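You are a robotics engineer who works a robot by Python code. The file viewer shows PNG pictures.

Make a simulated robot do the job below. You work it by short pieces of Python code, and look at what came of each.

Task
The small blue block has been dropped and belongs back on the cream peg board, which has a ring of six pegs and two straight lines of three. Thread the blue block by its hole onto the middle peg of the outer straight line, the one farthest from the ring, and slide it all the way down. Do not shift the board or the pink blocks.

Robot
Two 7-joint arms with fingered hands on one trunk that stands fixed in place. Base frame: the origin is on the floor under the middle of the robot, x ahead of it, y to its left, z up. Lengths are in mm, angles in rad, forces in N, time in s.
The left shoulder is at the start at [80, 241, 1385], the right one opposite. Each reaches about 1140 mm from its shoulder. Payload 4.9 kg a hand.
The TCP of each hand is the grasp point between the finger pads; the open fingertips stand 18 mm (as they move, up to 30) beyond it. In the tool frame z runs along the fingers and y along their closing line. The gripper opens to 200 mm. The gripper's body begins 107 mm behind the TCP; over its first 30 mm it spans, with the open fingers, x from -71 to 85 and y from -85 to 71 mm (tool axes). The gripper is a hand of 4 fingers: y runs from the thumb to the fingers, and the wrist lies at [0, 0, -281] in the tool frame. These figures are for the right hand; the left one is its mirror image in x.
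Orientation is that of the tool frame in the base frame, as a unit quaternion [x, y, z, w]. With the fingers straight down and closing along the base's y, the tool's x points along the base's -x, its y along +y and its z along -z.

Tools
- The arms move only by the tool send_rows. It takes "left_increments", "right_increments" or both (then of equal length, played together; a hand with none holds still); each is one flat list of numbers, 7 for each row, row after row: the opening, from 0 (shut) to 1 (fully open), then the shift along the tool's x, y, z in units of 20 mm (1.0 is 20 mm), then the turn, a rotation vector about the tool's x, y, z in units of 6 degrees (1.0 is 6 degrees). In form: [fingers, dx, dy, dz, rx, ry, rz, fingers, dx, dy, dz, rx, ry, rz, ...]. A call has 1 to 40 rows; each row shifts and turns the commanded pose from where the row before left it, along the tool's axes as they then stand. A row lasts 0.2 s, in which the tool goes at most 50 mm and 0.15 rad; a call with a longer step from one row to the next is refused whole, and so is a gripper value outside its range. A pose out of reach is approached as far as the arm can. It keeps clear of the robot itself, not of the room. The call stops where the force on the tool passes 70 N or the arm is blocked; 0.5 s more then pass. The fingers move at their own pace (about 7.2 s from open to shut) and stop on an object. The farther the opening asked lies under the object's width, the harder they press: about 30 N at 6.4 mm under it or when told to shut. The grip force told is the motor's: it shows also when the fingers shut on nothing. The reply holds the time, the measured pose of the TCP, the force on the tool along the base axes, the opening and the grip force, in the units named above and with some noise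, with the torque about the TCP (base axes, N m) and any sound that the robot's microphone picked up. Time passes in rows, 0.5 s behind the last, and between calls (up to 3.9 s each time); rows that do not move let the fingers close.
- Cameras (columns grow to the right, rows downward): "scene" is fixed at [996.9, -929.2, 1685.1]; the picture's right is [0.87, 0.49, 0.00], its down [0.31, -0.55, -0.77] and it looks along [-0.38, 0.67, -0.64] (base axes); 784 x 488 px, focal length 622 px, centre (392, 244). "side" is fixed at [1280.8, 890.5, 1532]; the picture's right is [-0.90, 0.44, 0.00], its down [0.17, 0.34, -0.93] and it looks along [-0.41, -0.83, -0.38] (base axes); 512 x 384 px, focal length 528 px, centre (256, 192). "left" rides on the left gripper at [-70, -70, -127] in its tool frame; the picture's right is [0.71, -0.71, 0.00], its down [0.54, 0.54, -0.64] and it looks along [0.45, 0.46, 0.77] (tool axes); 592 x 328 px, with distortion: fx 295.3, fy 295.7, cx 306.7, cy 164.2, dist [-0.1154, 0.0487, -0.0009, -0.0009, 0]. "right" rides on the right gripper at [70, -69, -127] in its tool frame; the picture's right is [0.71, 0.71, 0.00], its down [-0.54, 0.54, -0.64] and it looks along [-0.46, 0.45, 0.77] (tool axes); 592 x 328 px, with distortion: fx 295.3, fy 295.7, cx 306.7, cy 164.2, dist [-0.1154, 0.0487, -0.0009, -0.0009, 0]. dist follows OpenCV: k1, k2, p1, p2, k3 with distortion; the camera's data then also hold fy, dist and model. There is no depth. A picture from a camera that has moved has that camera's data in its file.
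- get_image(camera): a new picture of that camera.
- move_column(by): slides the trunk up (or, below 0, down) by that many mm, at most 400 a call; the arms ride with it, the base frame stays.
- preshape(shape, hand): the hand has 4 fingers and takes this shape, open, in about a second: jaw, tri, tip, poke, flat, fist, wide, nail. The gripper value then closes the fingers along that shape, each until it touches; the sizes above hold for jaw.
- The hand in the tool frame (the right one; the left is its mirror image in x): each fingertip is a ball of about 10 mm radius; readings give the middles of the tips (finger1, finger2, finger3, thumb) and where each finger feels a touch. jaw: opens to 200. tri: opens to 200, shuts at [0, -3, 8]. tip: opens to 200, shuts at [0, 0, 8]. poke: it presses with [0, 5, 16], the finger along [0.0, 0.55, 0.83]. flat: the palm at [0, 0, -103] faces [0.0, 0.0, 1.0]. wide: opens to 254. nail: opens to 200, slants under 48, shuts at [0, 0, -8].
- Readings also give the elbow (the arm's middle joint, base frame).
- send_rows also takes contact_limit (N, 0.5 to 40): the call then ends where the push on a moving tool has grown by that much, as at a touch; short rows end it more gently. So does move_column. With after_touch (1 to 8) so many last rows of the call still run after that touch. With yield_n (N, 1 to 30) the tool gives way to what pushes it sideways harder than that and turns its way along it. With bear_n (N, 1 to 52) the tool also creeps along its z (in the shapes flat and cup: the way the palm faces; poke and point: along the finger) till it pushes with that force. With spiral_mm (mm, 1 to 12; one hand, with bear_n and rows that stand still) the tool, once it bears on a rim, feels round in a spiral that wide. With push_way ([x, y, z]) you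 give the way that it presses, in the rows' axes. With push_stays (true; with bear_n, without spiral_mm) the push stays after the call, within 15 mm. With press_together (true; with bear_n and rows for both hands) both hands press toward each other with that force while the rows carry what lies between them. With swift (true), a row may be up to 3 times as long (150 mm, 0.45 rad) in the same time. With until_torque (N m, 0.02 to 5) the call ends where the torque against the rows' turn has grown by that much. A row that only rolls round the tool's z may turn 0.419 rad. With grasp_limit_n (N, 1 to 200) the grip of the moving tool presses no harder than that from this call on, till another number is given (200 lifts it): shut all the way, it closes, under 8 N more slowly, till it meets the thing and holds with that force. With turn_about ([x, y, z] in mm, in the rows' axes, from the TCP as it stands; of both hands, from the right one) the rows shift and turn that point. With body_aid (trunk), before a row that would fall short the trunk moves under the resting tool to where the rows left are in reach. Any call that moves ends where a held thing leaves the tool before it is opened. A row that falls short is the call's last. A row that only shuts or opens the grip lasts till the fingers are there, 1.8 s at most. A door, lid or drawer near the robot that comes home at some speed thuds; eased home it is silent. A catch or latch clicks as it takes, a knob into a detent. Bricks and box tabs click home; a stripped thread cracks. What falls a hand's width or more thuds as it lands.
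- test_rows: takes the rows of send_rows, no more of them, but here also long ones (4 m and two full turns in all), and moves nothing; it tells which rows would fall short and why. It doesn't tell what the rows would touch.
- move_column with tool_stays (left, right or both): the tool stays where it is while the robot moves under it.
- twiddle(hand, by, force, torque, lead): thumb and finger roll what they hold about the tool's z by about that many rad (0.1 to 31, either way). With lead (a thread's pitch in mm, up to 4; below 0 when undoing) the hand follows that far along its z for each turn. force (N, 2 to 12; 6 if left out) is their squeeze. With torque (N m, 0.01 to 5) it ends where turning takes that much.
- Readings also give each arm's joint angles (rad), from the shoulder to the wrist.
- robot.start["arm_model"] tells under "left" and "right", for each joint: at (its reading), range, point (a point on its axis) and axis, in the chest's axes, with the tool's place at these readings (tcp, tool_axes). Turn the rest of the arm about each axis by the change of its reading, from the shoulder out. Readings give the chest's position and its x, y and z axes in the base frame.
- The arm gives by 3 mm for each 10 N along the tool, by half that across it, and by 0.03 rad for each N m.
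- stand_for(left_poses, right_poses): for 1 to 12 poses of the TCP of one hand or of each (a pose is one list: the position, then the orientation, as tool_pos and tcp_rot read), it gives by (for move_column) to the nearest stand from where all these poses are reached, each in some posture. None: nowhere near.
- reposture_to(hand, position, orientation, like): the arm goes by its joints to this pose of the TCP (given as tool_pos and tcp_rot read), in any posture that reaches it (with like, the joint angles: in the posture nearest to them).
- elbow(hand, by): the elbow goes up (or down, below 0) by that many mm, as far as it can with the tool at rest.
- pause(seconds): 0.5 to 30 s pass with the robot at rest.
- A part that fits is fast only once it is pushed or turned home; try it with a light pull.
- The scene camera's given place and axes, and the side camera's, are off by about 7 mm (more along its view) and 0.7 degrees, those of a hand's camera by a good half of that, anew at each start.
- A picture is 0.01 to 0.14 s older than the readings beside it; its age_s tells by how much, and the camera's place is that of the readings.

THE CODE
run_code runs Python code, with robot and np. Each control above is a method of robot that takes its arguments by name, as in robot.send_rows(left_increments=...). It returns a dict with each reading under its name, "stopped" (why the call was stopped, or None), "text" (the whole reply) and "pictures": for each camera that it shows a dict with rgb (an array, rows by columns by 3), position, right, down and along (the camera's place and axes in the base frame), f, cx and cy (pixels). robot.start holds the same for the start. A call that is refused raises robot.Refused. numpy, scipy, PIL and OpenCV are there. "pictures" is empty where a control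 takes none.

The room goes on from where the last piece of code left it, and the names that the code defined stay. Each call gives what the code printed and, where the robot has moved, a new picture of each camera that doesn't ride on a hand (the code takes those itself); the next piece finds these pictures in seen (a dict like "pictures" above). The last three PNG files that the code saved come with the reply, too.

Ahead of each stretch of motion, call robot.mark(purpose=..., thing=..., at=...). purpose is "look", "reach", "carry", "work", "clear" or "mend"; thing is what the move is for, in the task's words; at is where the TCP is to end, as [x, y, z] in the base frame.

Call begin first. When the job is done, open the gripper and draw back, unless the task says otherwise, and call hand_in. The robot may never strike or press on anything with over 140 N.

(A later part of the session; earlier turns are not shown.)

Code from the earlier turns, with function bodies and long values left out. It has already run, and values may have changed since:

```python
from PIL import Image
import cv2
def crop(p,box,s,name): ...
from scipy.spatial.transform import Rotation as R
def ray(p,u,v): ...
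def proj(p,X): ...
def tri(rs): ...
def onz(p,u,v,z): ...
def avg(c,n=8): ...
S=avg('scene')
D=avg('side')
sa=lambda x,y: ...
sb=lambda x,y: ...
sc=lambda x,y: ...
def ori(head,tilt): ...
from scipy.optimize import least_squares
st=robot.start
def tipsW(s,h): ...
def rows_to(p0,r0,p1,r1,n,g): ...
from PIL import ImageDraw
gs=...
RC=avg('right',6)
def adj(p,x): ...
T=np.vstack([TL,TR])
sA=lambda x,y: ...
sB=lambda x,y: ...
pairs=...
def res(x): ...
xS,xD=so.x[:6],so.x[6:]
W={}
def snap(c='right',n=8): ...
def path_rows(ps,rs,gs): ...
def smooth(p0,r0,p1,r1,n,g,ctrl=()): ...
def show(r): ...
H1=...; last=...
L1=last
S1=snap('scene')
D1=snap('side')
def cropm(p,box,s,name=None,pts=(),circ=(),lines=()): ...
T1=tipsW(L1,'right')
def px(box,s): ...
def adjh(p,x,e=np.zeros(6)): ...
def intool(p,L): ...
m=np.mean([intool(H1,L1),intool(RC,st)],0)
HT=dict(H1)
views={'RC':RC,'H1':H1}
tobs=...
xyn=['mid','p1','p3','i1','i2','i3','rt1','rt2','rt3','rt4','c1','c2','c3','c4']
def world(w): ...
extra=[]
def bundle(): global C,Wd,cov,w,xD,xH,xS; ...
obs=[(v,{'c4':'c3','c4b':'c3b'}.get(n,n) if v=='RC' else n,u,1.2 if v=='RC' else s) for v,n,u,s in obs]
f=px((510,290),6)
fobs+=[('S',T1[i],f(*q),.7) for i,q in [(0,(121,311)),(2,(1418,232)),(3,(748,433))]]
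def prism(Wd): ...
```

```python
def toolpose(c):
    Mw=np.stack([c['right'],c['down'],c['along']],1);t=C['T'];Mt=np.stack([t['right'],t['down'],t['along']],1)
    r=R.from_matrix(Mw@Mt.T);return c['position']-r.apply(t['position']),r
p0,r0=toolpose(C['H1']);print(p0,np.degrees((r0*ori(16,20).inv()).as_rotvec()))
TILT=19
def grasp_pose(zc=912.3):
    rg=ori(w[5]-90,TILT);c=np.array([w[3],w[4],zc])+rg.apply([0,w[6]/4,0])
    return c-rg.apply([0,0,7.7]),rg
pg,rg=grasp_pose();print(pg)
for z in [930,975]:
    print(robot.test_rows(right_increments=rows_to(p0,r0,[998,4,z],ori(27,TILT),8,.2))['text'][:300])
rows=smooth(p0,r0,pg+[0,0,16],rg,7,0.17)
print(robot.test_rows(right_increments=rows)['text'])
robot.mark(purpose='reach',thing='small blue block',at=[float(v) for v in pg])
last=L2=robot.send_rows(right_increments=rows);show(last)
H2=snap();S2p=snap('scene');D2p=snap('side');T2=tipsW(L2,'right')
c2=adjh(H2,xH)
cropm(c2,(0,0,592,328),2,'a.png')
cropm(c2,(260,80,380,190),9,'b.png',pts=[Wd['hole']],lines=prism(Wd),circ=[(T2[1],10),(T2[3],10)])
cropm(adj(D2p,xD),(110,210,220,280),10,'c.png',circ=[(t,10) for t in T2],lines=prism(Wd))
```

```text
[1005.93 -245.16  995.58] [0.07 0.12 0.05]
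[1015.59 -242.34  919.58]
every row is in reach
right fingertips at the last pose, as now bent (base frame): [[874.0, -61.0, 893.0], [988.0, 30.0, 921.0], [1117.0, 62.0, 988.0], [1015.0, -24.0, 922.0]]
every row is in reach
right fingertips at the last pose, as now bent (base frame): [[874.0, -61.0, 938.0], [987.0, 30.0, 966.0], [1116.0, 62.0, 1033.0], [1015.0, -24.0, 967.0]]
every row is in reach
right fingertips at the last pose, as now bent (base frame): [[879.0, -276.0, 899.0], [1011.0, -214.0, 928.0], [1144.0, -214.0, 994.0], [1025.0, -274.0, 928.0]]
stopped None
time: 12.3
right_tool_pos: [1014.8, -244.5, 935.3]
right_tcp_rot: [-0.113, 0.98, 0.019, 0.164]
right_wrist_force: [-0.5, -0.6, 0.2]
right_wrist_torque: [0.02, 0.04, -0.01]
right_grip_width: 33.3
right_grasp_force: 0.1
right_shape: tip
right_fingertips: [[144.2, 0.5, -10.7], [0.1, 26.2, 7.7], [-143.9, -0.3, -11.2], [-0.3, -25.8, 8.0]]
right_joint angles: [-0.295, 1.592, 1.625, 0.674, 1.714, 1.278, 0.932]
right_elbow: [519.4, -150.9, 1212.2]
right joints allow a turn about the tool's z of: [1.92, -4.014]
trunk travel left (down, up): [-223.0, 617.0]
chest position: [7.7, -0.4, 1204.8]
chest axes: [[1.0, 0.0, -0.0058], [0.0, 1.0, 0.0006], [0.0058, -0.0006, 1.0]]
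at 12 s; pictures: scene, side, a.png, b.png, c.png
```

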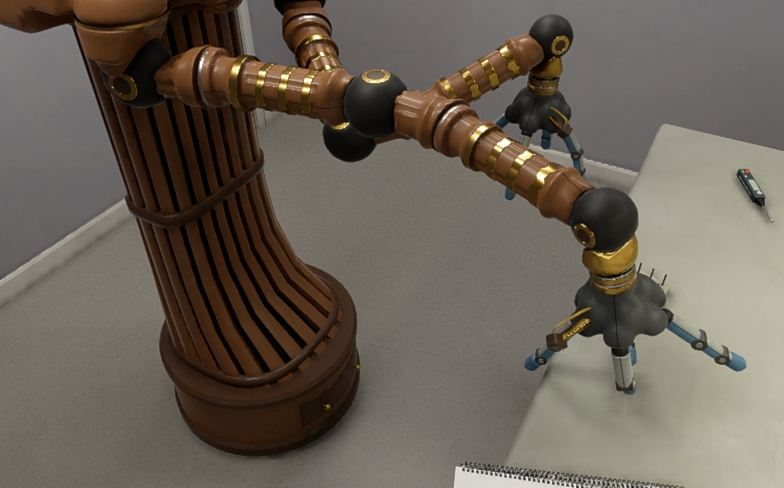

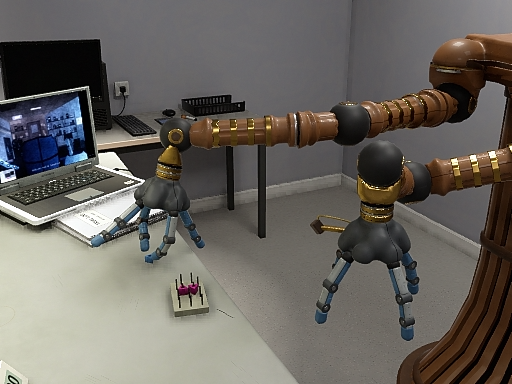

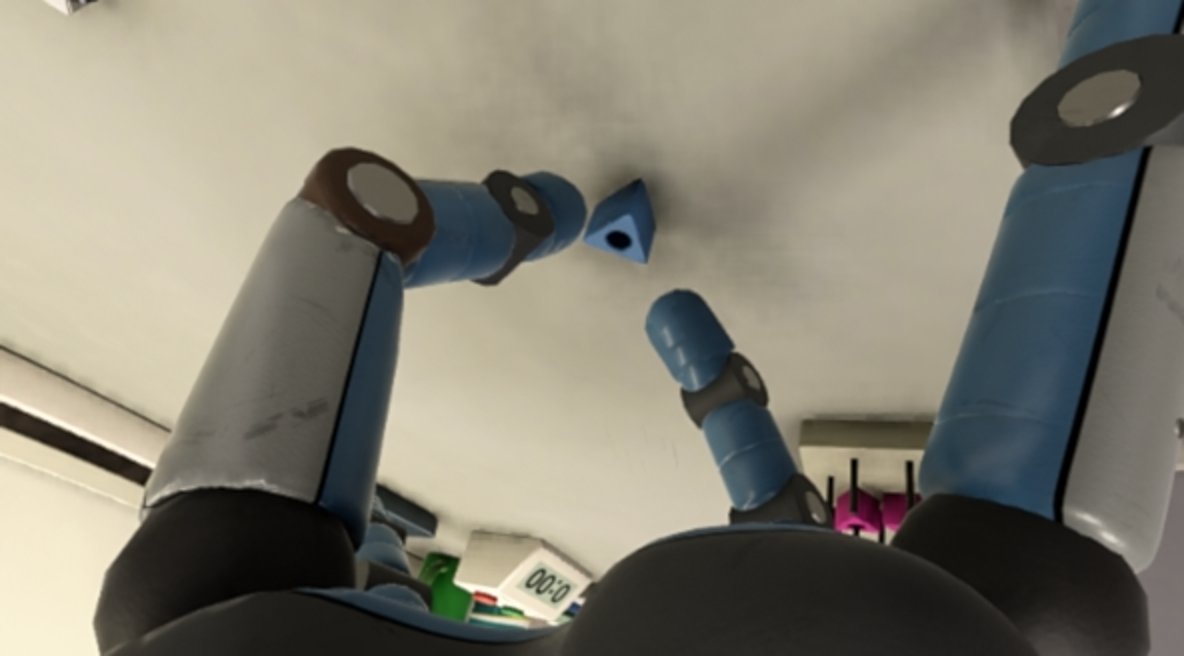

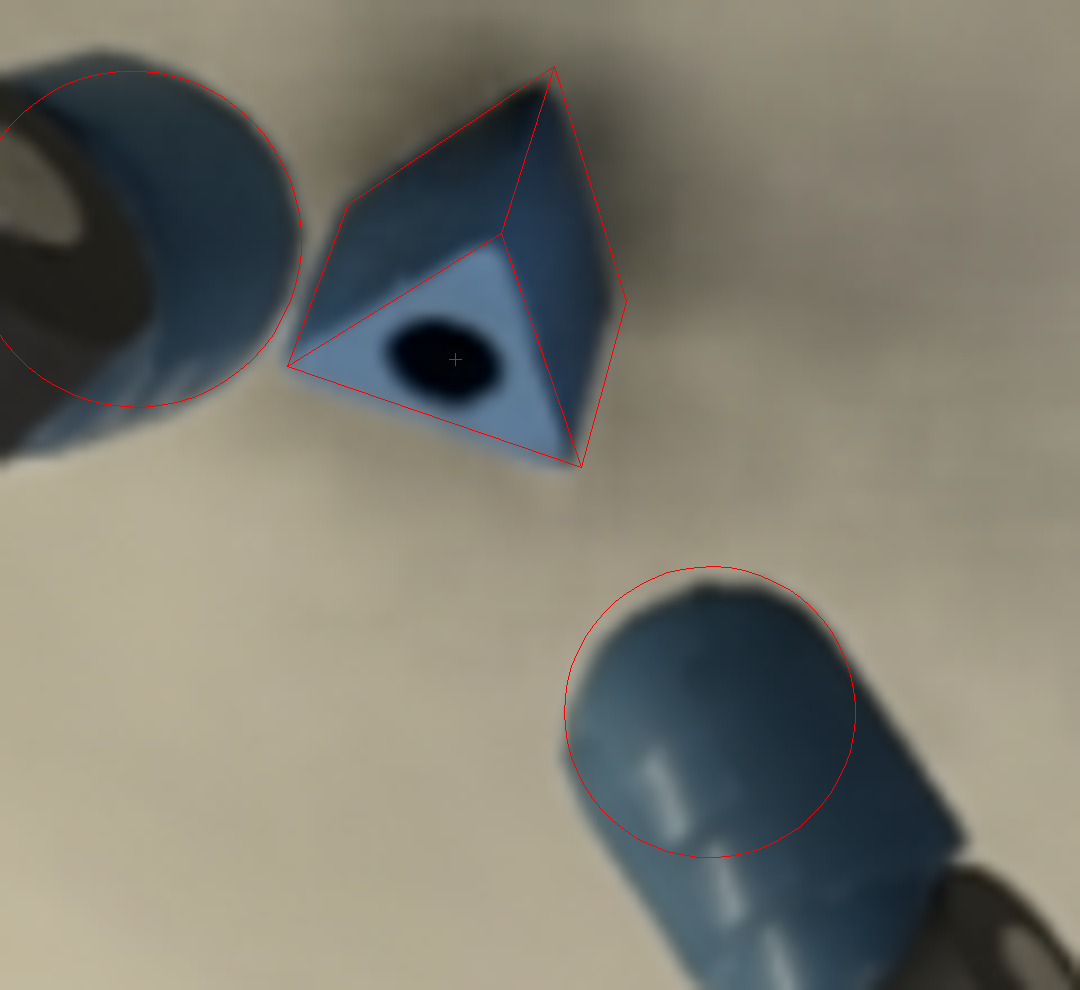

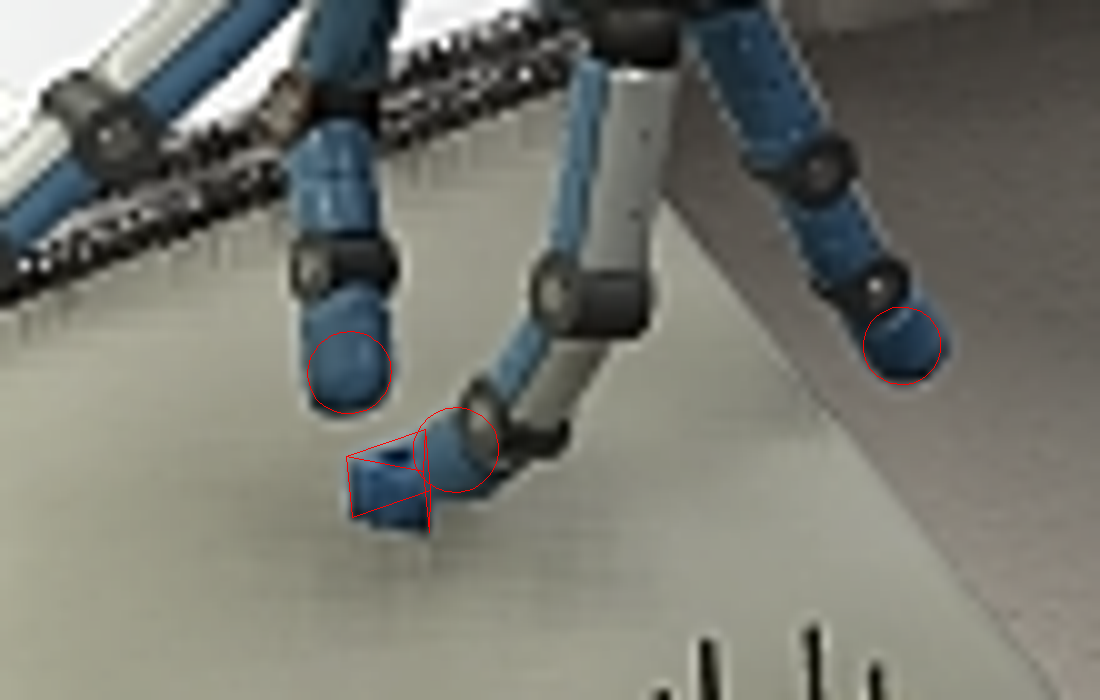

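```python
views['H2']=H2
f=px((260,80),9)
for n,q in dict(hole=(444,362),v1=(492,235),v2=(285,372),v0=(572,478),v1b=(549,78),v2b=(348,205),v0b=(617,308)).items(): obs.append(('H2',n,f(*q),.2 if n=='hole' else .5))
tobs+=[(np.array([0,-26.4,7.7]),f(130,230),1.2),(np.array([0,26.4,7.7]),f(716,727),1.2)]
f=px((0,0),2)
for n,q in dict(c3b=(803,419),c3=(798,446),rt2B=(854.5,460.5),rt1B=(910,462.5),rt4B=(830.5,478)).items(): obs.append(('H2',n,f(*q),.7))
f=px((110,210),10)
fobs+=[('D',T2[i],f(*q),.5) for i,q in [(3,(347,372)),(0,(904,341))]]
bundle()
p0,r0=toolpose(C['H2']);pg,rg=grasp_pose();print(p0,pg,np.degrees((rg*r0.inv()).as_rotvec()))
# top-down rectified view of the block's top face
def rect(p,c,z,half,s,name=None):
    g=(np.arange(2*half*s)+.5)/s-half;X,Y=np.meshgrid(c[0]+g,c[1]-g)
    uv=proj(p,np.stack([X.ravel(),Y.ravel(),np.full(X.size,z)],1)).astype(np.float32).reshape(*X.shape,2)
    return Image.fromarray(cv2.remap(p['rgb'],uv[...,0],uv[...,1],cv2.INTER_CUBIC))
sh=Image.new('RGB',(1440,720))
for i,k in enumerate(['H1','H2']):
    im=rect(C[k],w[3:5],Wd['hole'][2],18,20);d=ImageDraw.Draw(im)
    d.line([(360+20*(Wd[v][0]-w[3]),360-20*(Wd[v][1]-w[4])) for v in ['v0','v1','v2','v0']],fill='red');d.ellipse((280,280,440,440),outline='red');sh.paste(im,(720*i,0))
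sh.save('a.png')
```

```text
cost 53.07415985833275 192
hand [-1.    4.44 -4.93] [-0.49 -0.26 -0.19] sd [0.57 0.55 0.73] [0.14 0.14 0.13]
zt,hb,hp,bx,by,yaw,R,h [ 899.53   13.61   25.35 1019.08 -244.49  102.95   12.29   16.73] sd [0.55 0.31 0.24 0.41 0.49 0.5  0.11 0.24]
{'mid': array([1000.37,    1.4 ]), 'p1': array([977.89,   6.19]), 'p3': array([1022.8 ,   -3.87]), 'i1': array([970.75, -23.21]), 'i2': array([993.08, -27.92]), 'i3': array([1015.95,  -34.14])} [0.61 1.01]
tip res [array([1.33, 2.12]), array([-1.05, -0.65]), array([ 0.52, -1.77]), array([-0.44, -1.19]), array([-2.55,  0.4 ]), array([0.44, 2.28]), array([-0.44,  0.24])]
view [[ 0.05 -0.02  0.06]
 [-0.23 -0.23  0.03]
 [-0.43 -0.09 -0.1 ]]
big []
[1014.49 -243.44  935.84] [1015.94 -242.05  919.58] [ 0.03  0.03 -0.31]
at 12 s; pictures: a.png
```

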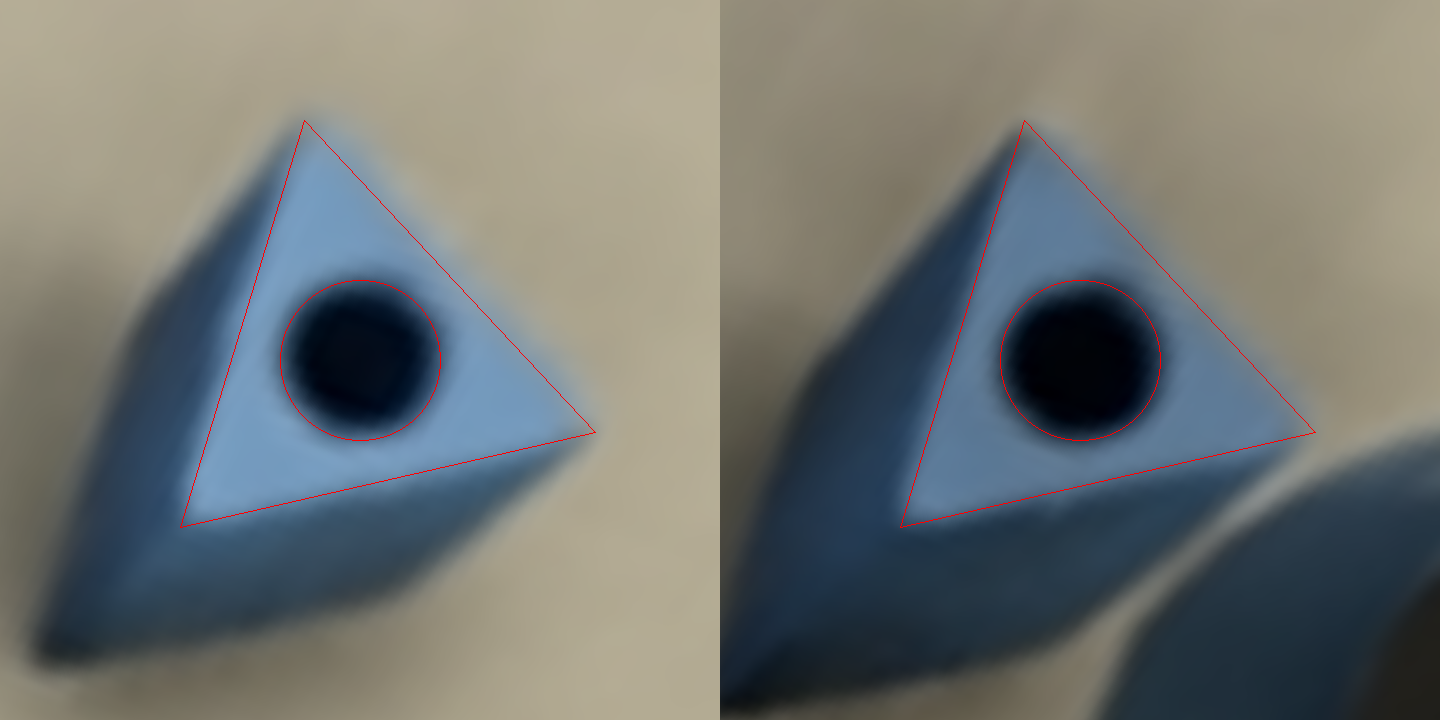

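```python
robot.mark(purpose='reach',thing='small blue block',at=[float(v) for v in pg])
rows=smooth(p0,r0,pg,rg,5,0.135)
last=L3=robot.send_rows(right_increments=rows,contact_limit=4,grasp_limit_n=6);show(last)
H3=snap();D3p=snap('side');T3=tipsW(L3,'right');c3=adjh(H3,xH)
cropm(c3,(260,80,380,190),9,'b.png',pts=[Wd['hole']],lines=prism(Wd),circ=[(T3[1],10),(T3[3],10)])
cropm(adj(D3p,xD),(110,210,220,280),10,'c.png',circ=[(t,10) for t in T3],lines=prism(Wd))
def holepx(p,uv,rad=10):
    u,v=int(round(uv[0])),int(round(uv[1]));a=p['rgb'][v-rad:v+rad+1,u-rad:u+rad+1,2].astype(np.float32)
    s=8;b=cv2.resize(a,None,fx=s,fy=s,interpolation=cv2.INTER_CUBIC);c=b.shape[0]//2
    lo=b[c-16:c+16,c-16:c+16].min();n,lab=cv2.connectedComponents((b<lo+40).astype(np.uint8))
    yy,xx=np.nonzero(lab==lab[c,c]);return np.array([u-rad+(xx.mean()+.5)/s-.5,v-rad+(yy.mean()+.5)/s-.5]),len(xx)/s/s
hp,ar=holepx(H3,proj(c3,Wd['hole'])[0]);X=onz(c3,*hp,Wd['hole'][2]);p3,r3=toolpose(c3)
print(hp,ar,X,p3,'hole rel. to tips mid (fwd,left,up)',R.from_euler('z',w[5]-90,degrees=True).inv().apply(X-p3-r3.apply([0,0,7.7])))
```

```text
stopped stopped in row 5 (right hand): the force on the tool changed by as much as was asked; the commanded pose now lies on the row's line, as far along as the tool got
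time: 14.1
right_tool_pos: [1016.6, -242.8, 920.1]
right_tcp_rot: [-0.109, 0.98, 0.015, 0.164]
right_wrist_force: [0.0, -0.4, 2.9]
right_wrist_torque: [-0.03, -0.01, 0.0]
right_grip_width: 27.4
right_grasp_force: 0.1
right_shape: tip
right_fingertips: [[144.2, 0.5, -10.7], [0.4, 22.6, 8.2], [-146.5, 0.2, -13.5], [0.2, -23.2, 8.0]]
right_touch: [-, [4.7, 20.0, 19.1], -, [5.7, -23.9, 19.2]]
right_joint angles: [-0.29, 1.571, 1.625, 0.649, 1.714, 1.253, 0.955]
right_elbow: [517.9, -154.1, 1201.7]
right joints allow a turn about the tool's z of: [1.92, -4.014]
trunk travel left (down, up): [-223.0, 617.0]
chest position: [7.6, -0.5, 1204.8]
chest axes: [[1.0, 0.0, -0.0057], [0.0, 1.0, 0.0006], [0.0057, -0.0006, 1.0]]
stopped in row 5 (right hand): the force on the tool changed by as much as was asked; the commanded pose now lies on the row's line, as far along as the tool got
[305.18 136.11] 69.140625 [1019.28 -244.88  916.26] [1018.1  -241.56  919.41] hole rel. to tips mid (fwd,left,up) [-2.11 -3.43  4.13]
at 14 s; pictures: scene, side, b.png, c.png
```

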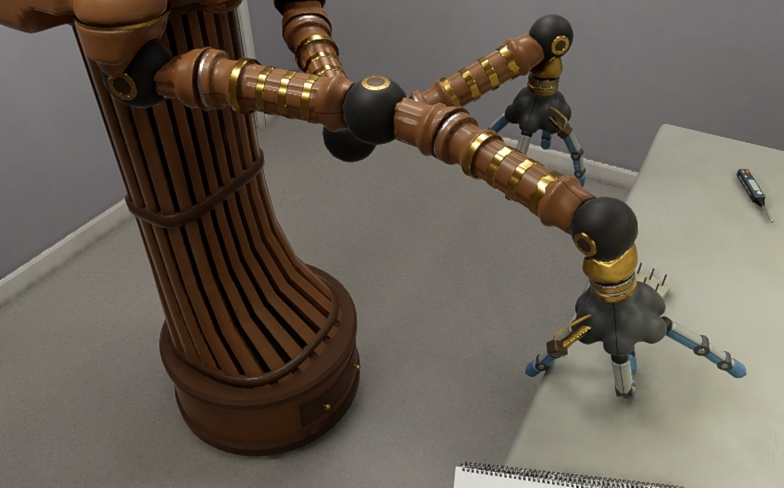

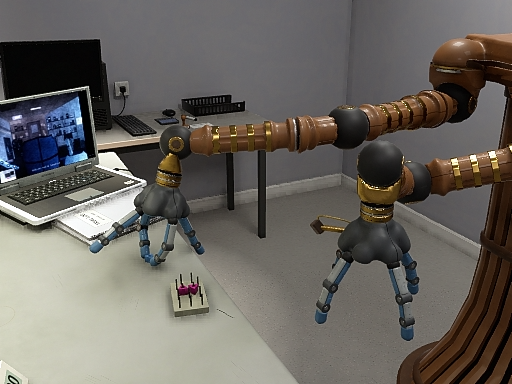

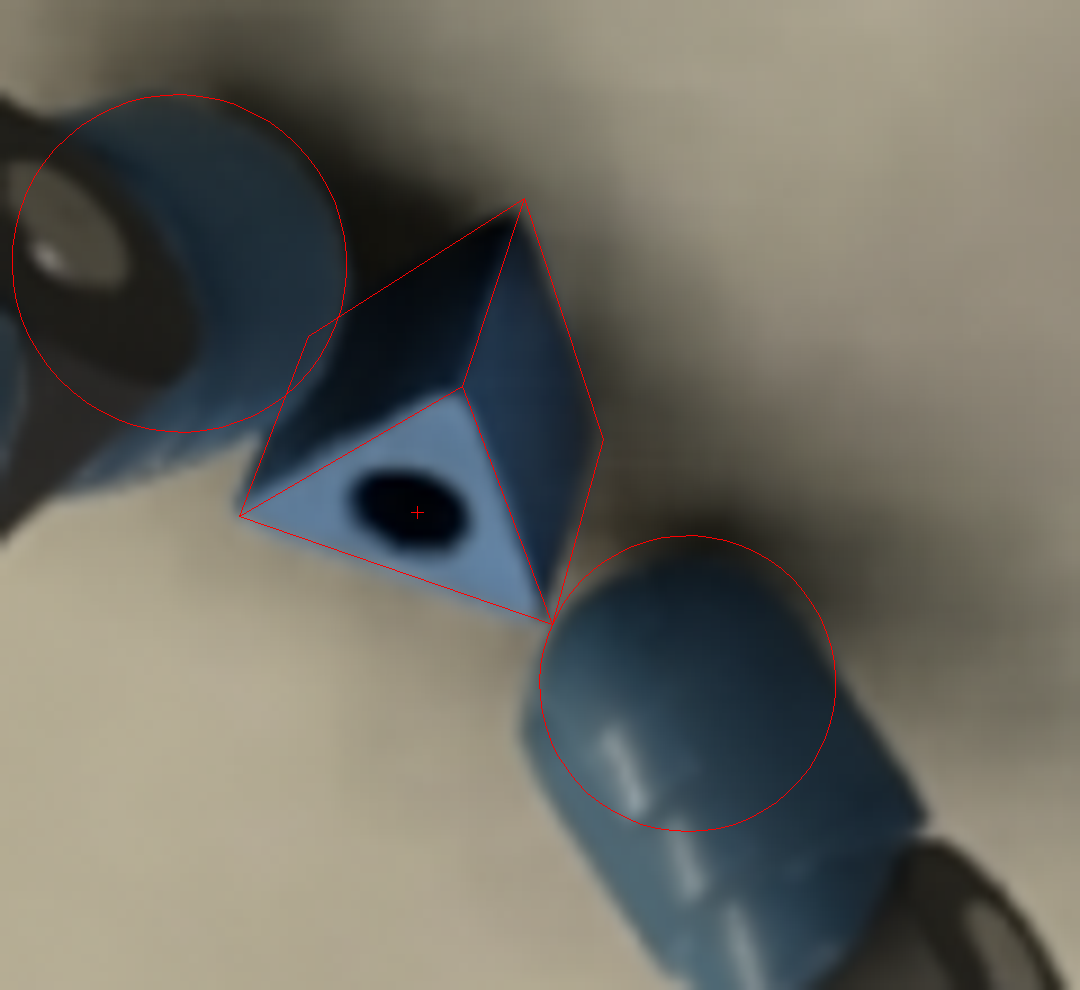

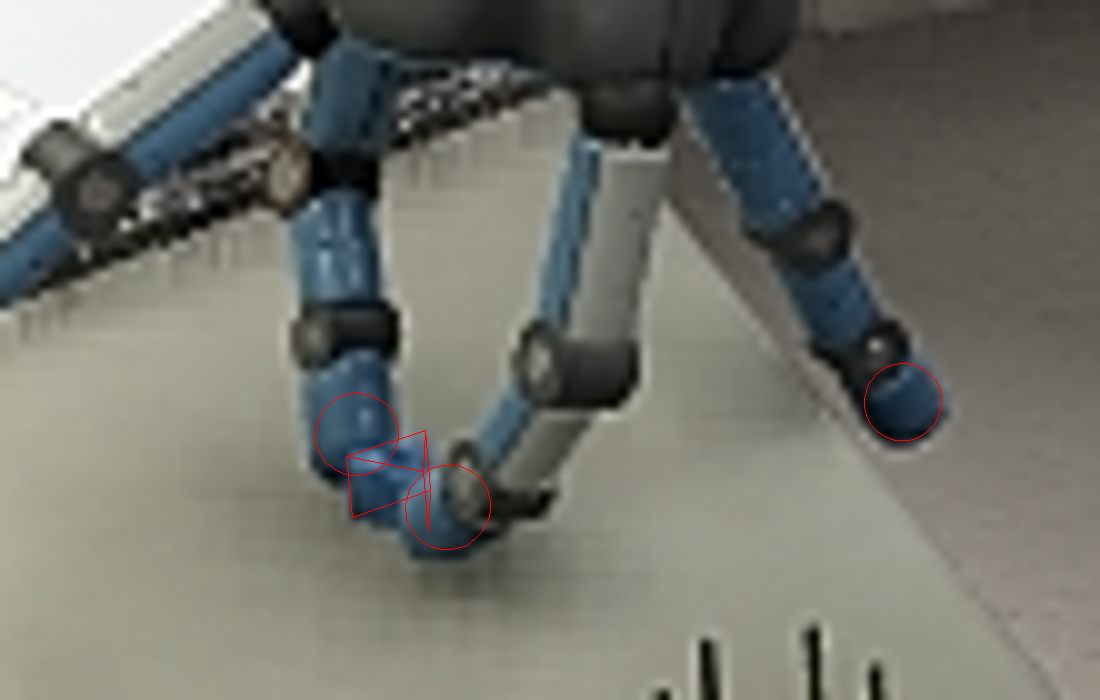

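```python
Rh=R.from_euler('z',w[5]-90,degrees=True)
d=Rh.apply([-2.4,-0.3,1.7])
robot.mark(purpose='reach',thing='small blue block',at=[float(v) for v in p3+d])
last=L4=robot.send_rows(right_increments=smooth(p3,r3,p3+d,r3,2,0.12));show(last)
H4=snap();T4=tipsW(L4,'right');c4=adjh(H4,xH)
cropm(c4,(260,80,380,190),9,'b.png',pts=[Wd['hole']],lines=prism(Wd),circ=[(T4[1],10),(T4[3],10)])
hp,ar=holepx(H4,proj(c4,Wd['hole'])[0]);X=onz(c4,*hp,Wd['hole'][2]);p4,r4=toolpose(c4)
print(hp,ar,X,p4,'hole rel. to tips mid (fwd,left,up)',Rh.inv().apply(X-p4-r4.apply([0,0,7.7])))
```

```text
stopped None
time: 15.0
right_tool_pos: [1014.9, -243.4, 922.3]
right_tcp_rot: [-0.11, 0.98, 0.016, 0.164]
right_wrist_force: [-1.1, -0.8, 0.5]
right_wrist_torque: [0.0, 0.02, 0.01]
right_grip_width: 24.7
right_grasp_force: 2.9
right_shape: tip
right_fingertips: [[134.1, 0.1, -2.9], [-0.2, 18.1, 5.7], [-131.7, 0.2, -3.4], [0.6, -20.2, 6.8]]
right_touch: [[122.1, -1.8, -5.7], -, -, -]
right_joint angles: [-0.304, 1.574, 1.627, 0.681, 1.716, 1.258, 0.937]
right_elbow: [520.7, -146.5, 1205.7]
right joints allow a turn about the tool's z of: [1.92, -4.014]
trunk travel left (down, up): [-223.0, 617.0]
chest position: [7.7, -0.4, 1204.8]
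chest axes: [[1.0, 0.0, -0.0058], [0.0, 1.0, 0.0006], [0.0058, -0.0006, 1.0]]
[304.3  135.81] 73.34375 [1019.84 -244.67  916.26] [1015.99 -243.17  922.07] hole rel. to tips mid (fwd,left,up) [ 0.89 -2.27  1.46]
at 15 s; pictures: scene, side, b.png
```

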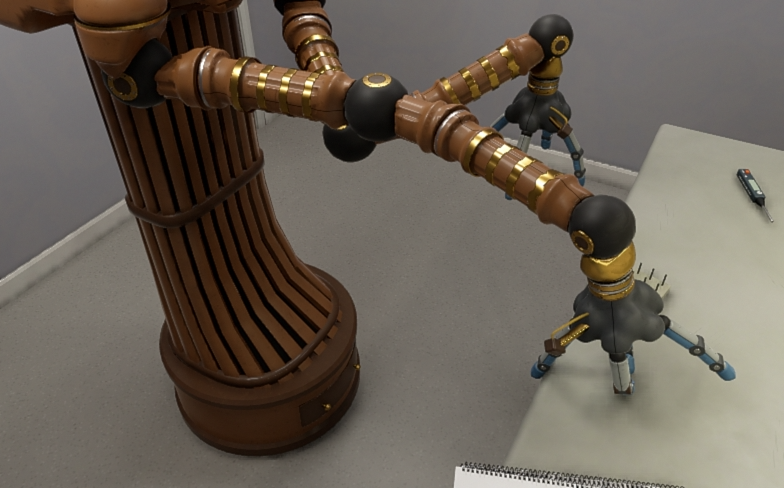

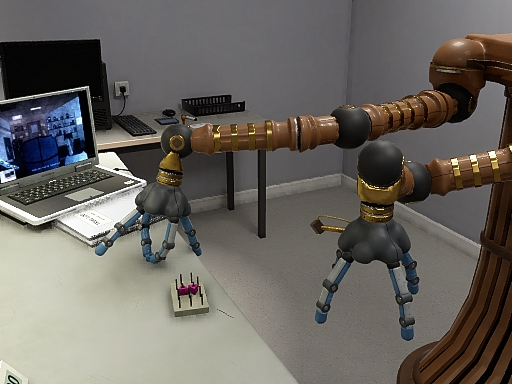

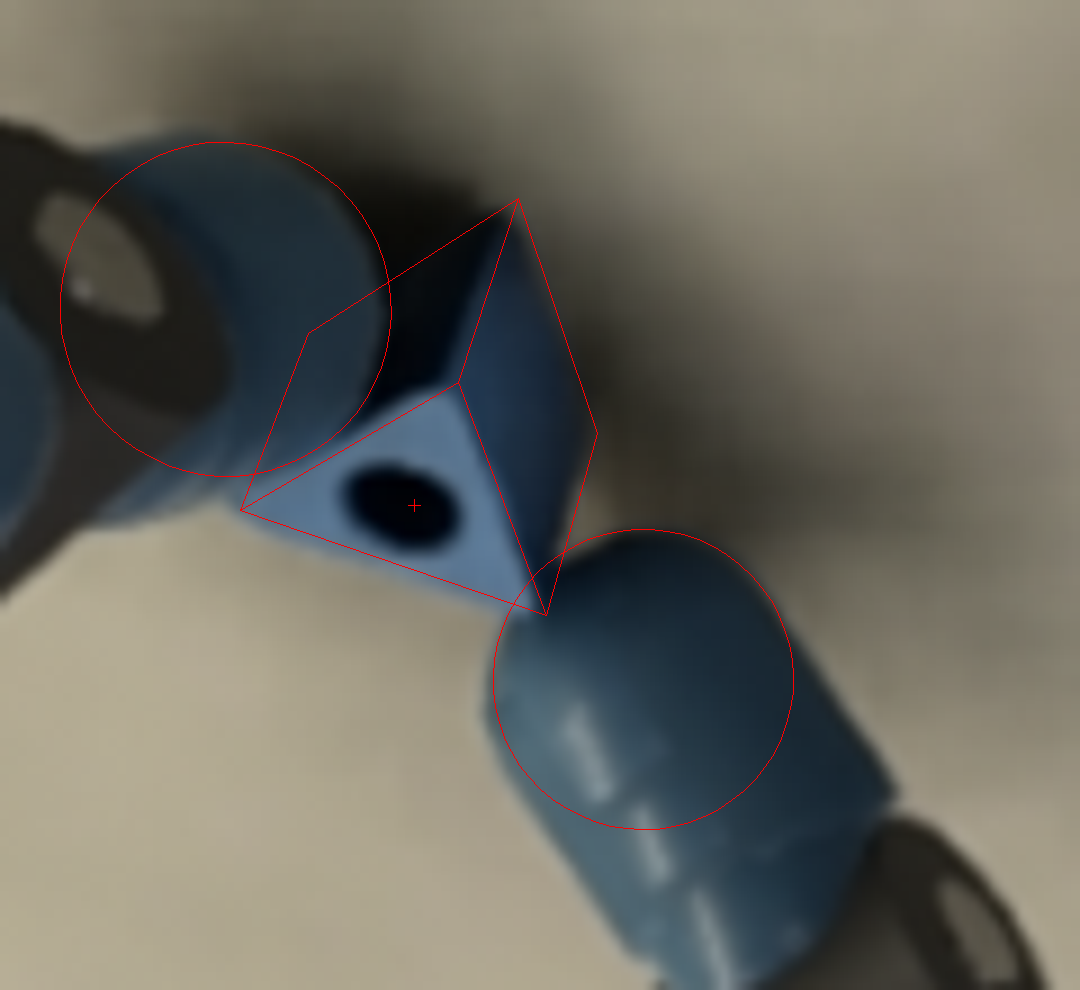

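```python
last=L5=robot.pause(seconds=0.5);show(last)
H5=snap();T5=tipsW(L5,'right');c5=adjh(H5,xH)
cropm(c5,(260,80,380,190),9,'b.png',pts=[Wd['hole']],lines=prism(Wd),circ=[(T5[1],10),(T5[3],10)])
hp,ar=holepx(H5,proj(c5,Wd['hole'])[0]);X=onz(c5,*hp,Wd['hole'][2]);p5,r5=toolpose(c5)
print(hp,ar,X,p5,'hole rel. to tips mid (fwd,left,up)',Rh.inv().apply(X-p5-r5.apply([0,0,7.7])))
```

```text
stopped None
time: 15.5
right_tool_pos: [1015.0, -243.4, 922.2]
right_tcp_rot: [-0.11, 0.98, 0.016, 0.164]
right_wrist_force: [0.0, 0.1, -0.4]
right_mean force: [-0.72, 0.33, -0.32]
right_wrist_torque: [0.01, 0.03, -0.02]
right_grip_width: 22.8
right_grasp_force: 2.1
right_shape: tip
right_fingertips: [[133.4, 0.7, -2.8], [0.4, 17.8, 7.0], [-131.3, 0.5, -0.4], [0.8, -18.5, 6.8]]
right_touch: [[122.8, -2.0, -4.7], [0.2, 9.3, 6.0], -, [-0.1, -9.8, 7.4]]
right_joint angles: [-0.304, 1.574, 1.627, 0.681, 1.716, 1.257, 0.939]
right_elbow: [520.7, -146.5, 1205.7]
trunk travel left (down, up): [-223.0, 617.0]
chest position: [7.8, -0.5, 1204.8]
chest axes: [[1.0, 0.0, -0.0059], [0.0, 1.0, 0.0007], [0.0059, -0.0007, 1.0]]
[304.33 135.43] 74.703125 [1019.61 -245.15  916.26] [1016.13 -243.22  921.87] hole rel. to tips mid (fwd,left,up) [ 0.43 -2.6   1.66]
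at 16 s; pictures: scene, side, b.png
```

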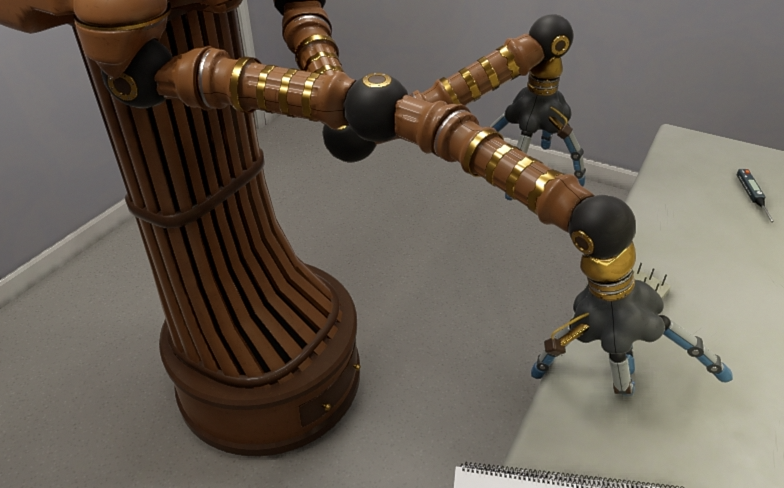

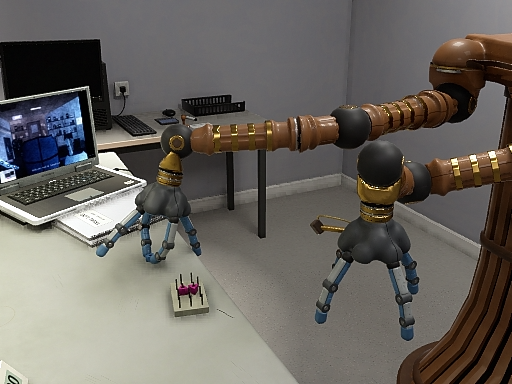

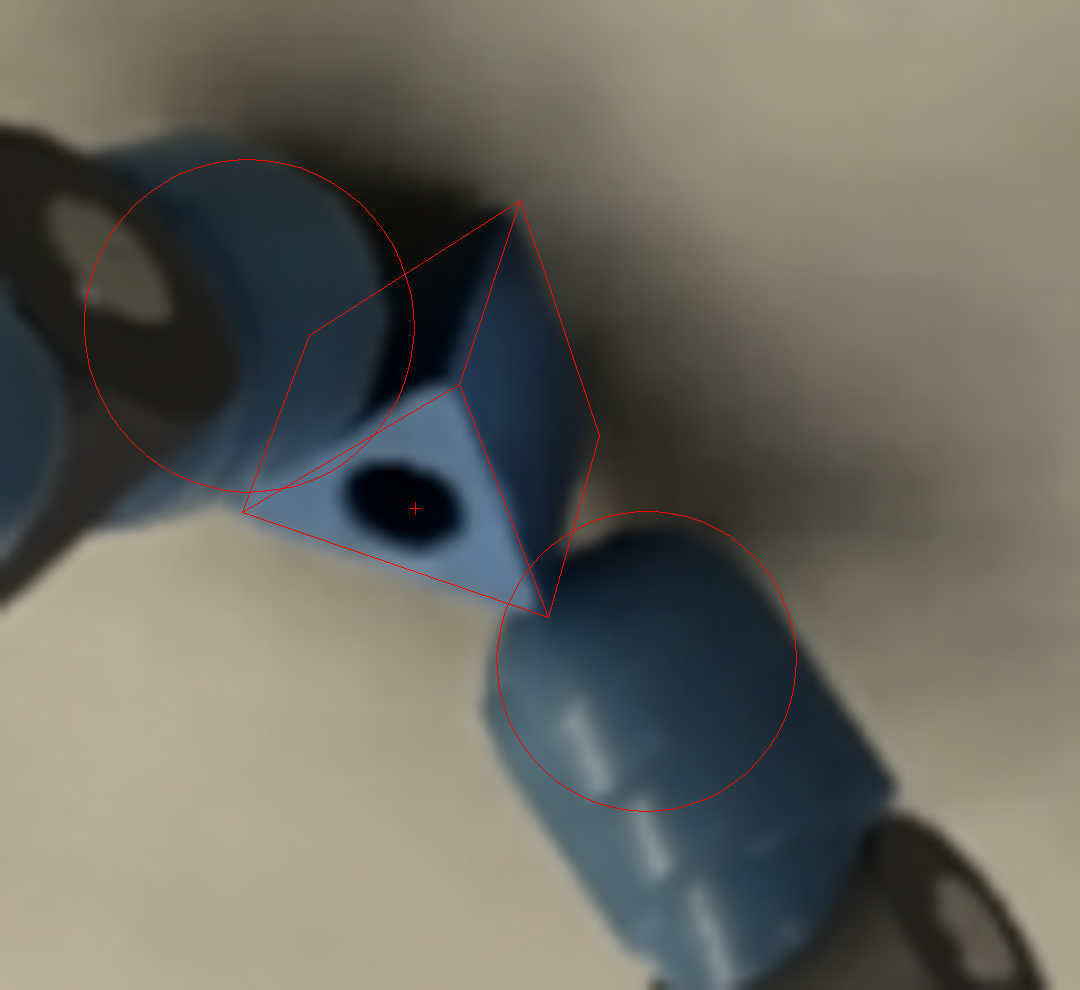

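```python
robot.mark(purpose='reach',thing='small blue block',at=[1015.0,-243.4,920.5])
rows=smooth(p5,r5,p5+[0,0,-2.0],r5,2,0.12)+[0.0,0,0,0,0,0,0]*2
last=L6=robot.send_rows(right_increments=rows,grasp_limit_n=4);show(last)
def check(L,name='b.png'):
    H=snap();T_=tipsW(L,'right');c=adjh(H,xH)
    cropm(c,(260,80,380,190),9,name,pts=[Wd['hole']],lines=prism(Wd))
    p,r=toolpose(c);print('tool',p)
    print('hole',holepx(H,(304.3,135.5)))
    return H,c,p,r
H6,c6,p6,r6=check(L6)
```

```text
stopped stopped in row 3 (right hand): the held thing left the tool; the commanded pose is now the measured one
time: 16.4
right_tool_pos: [1014.9, -244.0, 920.1]
right_tcp_rot: [-0.11, 0.98, 0.015, 0.165]
right_wrist_force: [0.2, 0.5, 1.1]
right_wrist_torque: [0.0, -0.03, 0.0]
right_grip_width: 18.8
right_grasp_force: 3.4
right_shape: tip
right_fingertips: [[143.6, 0.2, -10.1], [0.1, 18.8, 8.5], [-138.6, 0.5, -8.0], [0.4, -18.5, 8.4]]
right_touch: [-, [1.1, 9.7, 7.0], -, [1.4, -12.4, 11.3]]
right_joint angles: [-0.304, 1.573, 1.628, 0.684, 1.717, 1.255, 0.934]
right_elbow: [520.2, -146.0, 1203.5]
right joints allow a turn about the tool's z of: [1.92, -4.014]
trunk travel left (down, up): [-223.0, 617.0]
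chest position: [7.9, -0.6, 1204.8]
chest axes: [[1.0, 0.0, -0.006], [0.0, 1.0, 0.0007], [0.006, -0.0007, 1.0]]
stopped in row 3 (right hand): the held thing left the tool; the commanded pose is now the measured one
tool [1016.07 -241.99  920.44]
hole (array([304.33, 137.96]), 73.046875)
at 16 s; pictures: scene, side, b.png
```

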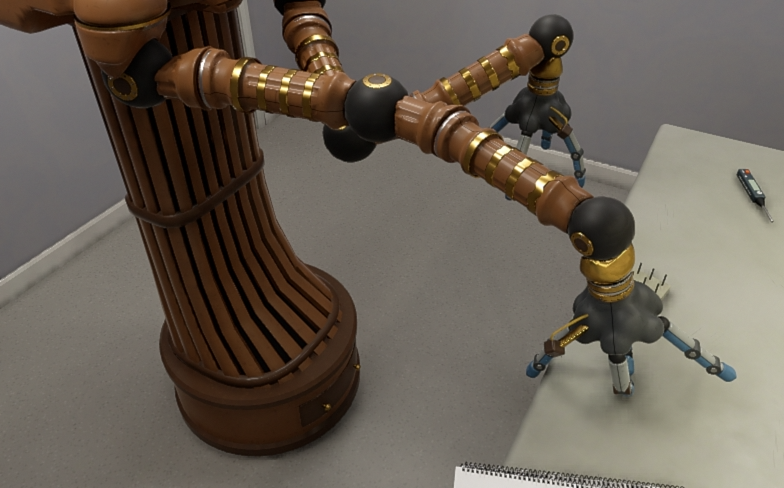

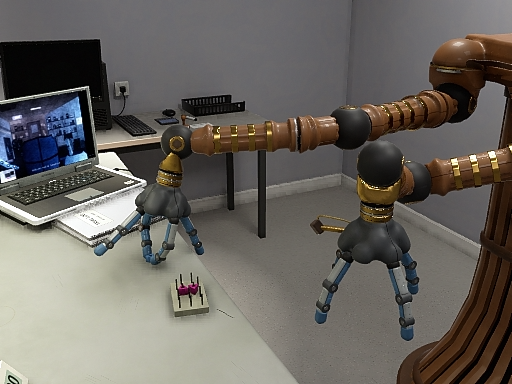

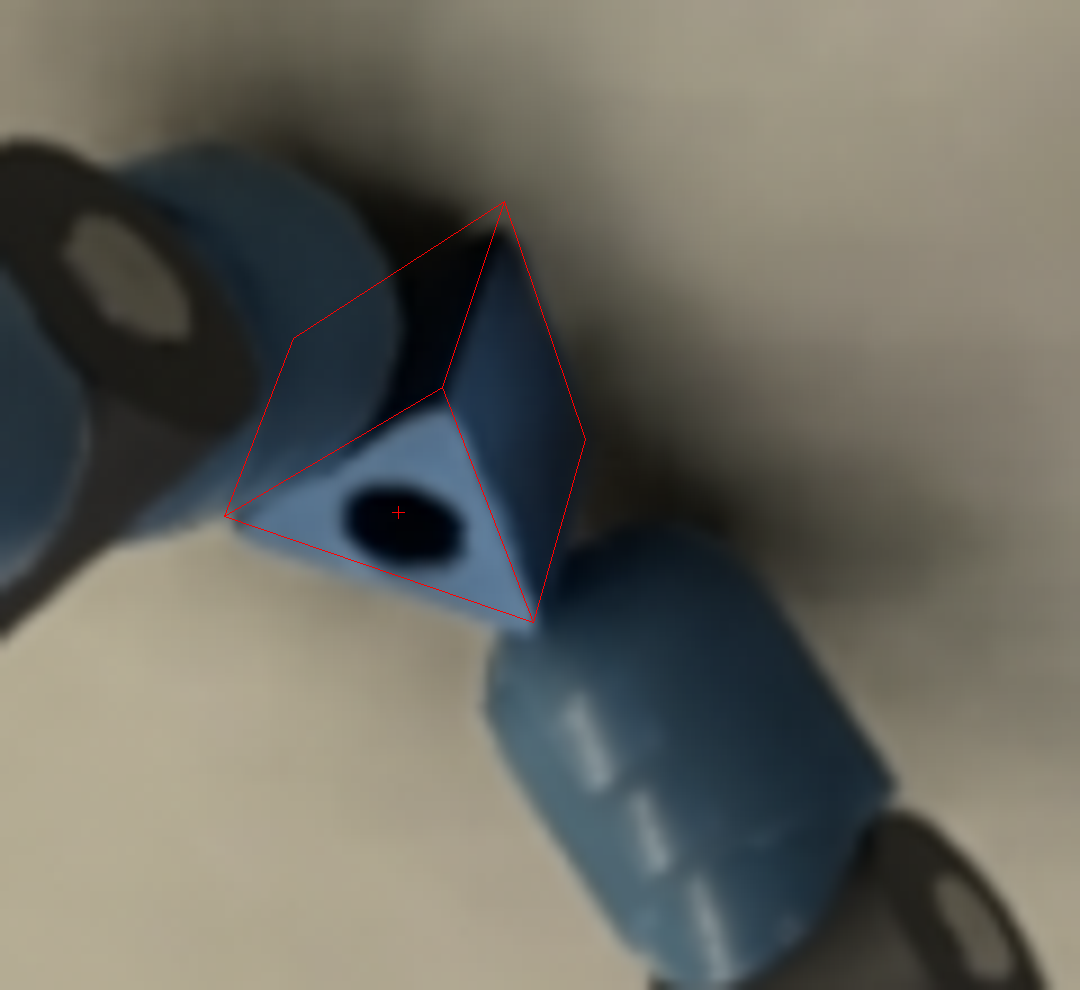

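```python
robot.mark(purpose='carry',thing='small blue block',at=[998,4,965])
rows=[0.0,0,0,0,0,0,0]+smooth(p6,r6,p6+[-1,1,20],r6,4,0.0)
last=L7=robot.send_rows(right_increments=rows,grasp_limit_n=4);show(last)
H7,c7,p7,r7=check(L7)
cropm(c7,(260,80,380,190),9,'b.png')
```

```text
stopped None
time: 17.9
right_tool_pos: [1014.2, -242.6, 940.6]
right_tcp_rot: [-0.11, 0.98, 0.015, 0.165]
right_wrist_force: [0.1, 0.5, -0.1]
right_wrist_torque: [0.0, -0.02, 0.01]
right_grip_width: 18.8
right_grasp_force: 3.7
right_shape: tip
right_fingertips: [[135.4, 0.3, -3.9], [-0.2, 17.1, 6.9], [-126.6, -0.1, 0.9], [0.4, -18.5, 8.4]]
right_touch: [-, [0.7, 10.1, 6.8], -, [-0.5, -9.7, 6.9]]
right_joint angles: [-0.309, 1.597, 1.62, 0.693, 1.707, 1.278, 0.937]
right_elbow: [519.2, -145.9, 1215.9]
right joints allow a turn about the tool's z of: [1.92, -4.014]
trunk travel left (down, up): [-223.0, 617.0]
chest position: [8.0, -0.6, 1204.8]
chest axes: [[1.0, 0.0, -0.006], [0.0, 1.0, 0.0007], [0.006, -0.0007, 1.0]]
tool [1014.49 -242.45  940.7 ]
hole (array([304.3 , 137.39]), 70.0625)
at 18 s; pictures: scene, side, b.png
```

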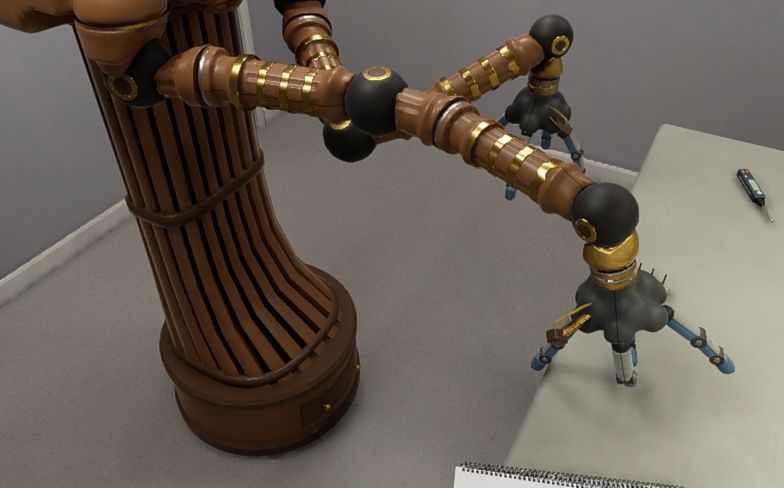

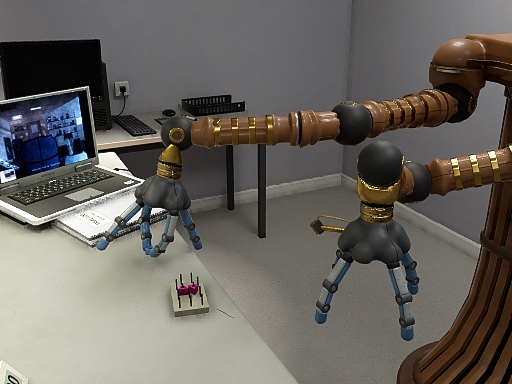

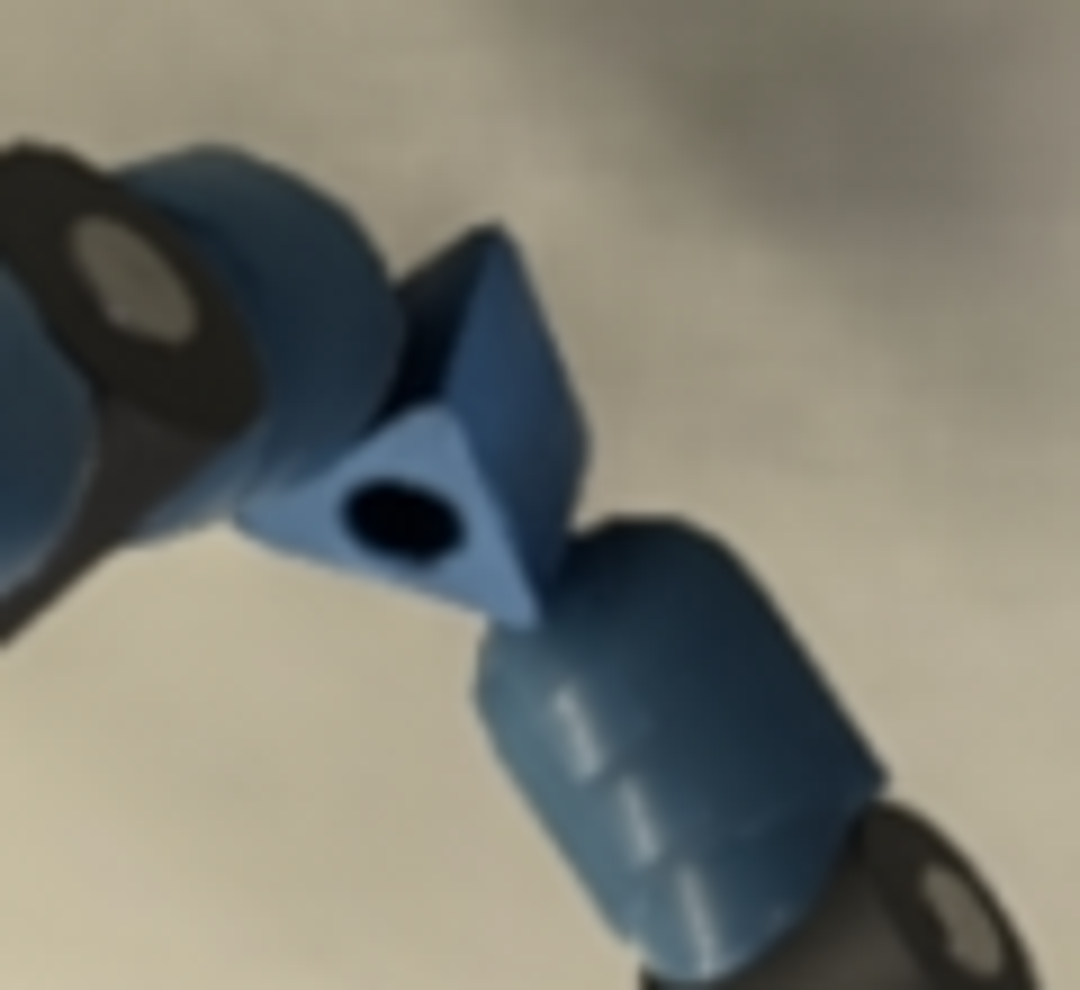

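```python
CT=C['T']
def onplane(p,uv,n,c):
    o,d=ray(p,*uv);return o+d*(c-o@n)/(d@n)
up_t=ori(0,TILT).inv().apply([0,0,1])
hole_t6=onplane(CT,(304.33,137.96),up_t,-20.2+w[7]);print('hole top in tool',hole_t6)
f=px((260,80),9)
for hw in [10.5,12]:
    print('DIP',onplane(CT,f(132,278),np.array([1.,0,0]),hw))
cropm(c7,(140,60,440,280),4,'a.png')
def blockpts(x):
    c=x[:3];r=ori(0,TILT).inv()*R.from_rotvec(x[3:]);o={'hole':c,'holeb':c+r.apply([0,0,-w[7]])}
    for k in range(3):
        a=np.radians(90+120*k);v=np.array([w[6]*np.cos(a),w[6]*np.sin(a),0]);o[f'v{k}']=c+r.apply(v);o[f'v{k}b']=c+r.apply(v-[0,0,w[7]])
    return o
def fitblock(ob):
    def res(x):
        o=blockpts(x);return np.r_[np.concatenate([(proj(CT,o[k])[0]-u)/(.15 if k=='hole' else .5) for k,u in ob.items()]),(x[:3]-hole_t6)/.7,x[3:]/.06]
    s=least_squares(res,np.r_[hole_t6,0,0,0]);print('block',s.x[:3],np.degrees(s.x[3:]),'cost',s.cost);return blockpts(s.x)
B=fitblock(dict(hole=np.array([304.3,137.39]),v1=f(443,396),v0=f(537,636),v2=f(232,522),v1b=f(500,217),v0b=f(593,447)))
print(B['hole'],B['holeb'])
cropm(dict(CT,rgb=H7['rgb']),(260,80,380,190),9,'b.png',pts=[B['hole'],B['holeb']],lines=prism(B))
```

```text
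hole top in tool [-1.07 -2.47  4.04]
DIP [ 10.5  -32.83 -16.16]
DIP [ 12.   -33.77 -19.14]
block [-1.09 -2.52  4.5 ] [0.75 0.15 1.29] cost 3.9970371228661823
[-1.09 -2.52  4.5 ] [ 4.4  -2.3  20.31]
at 18 s; pictures: a.png, b.png
```

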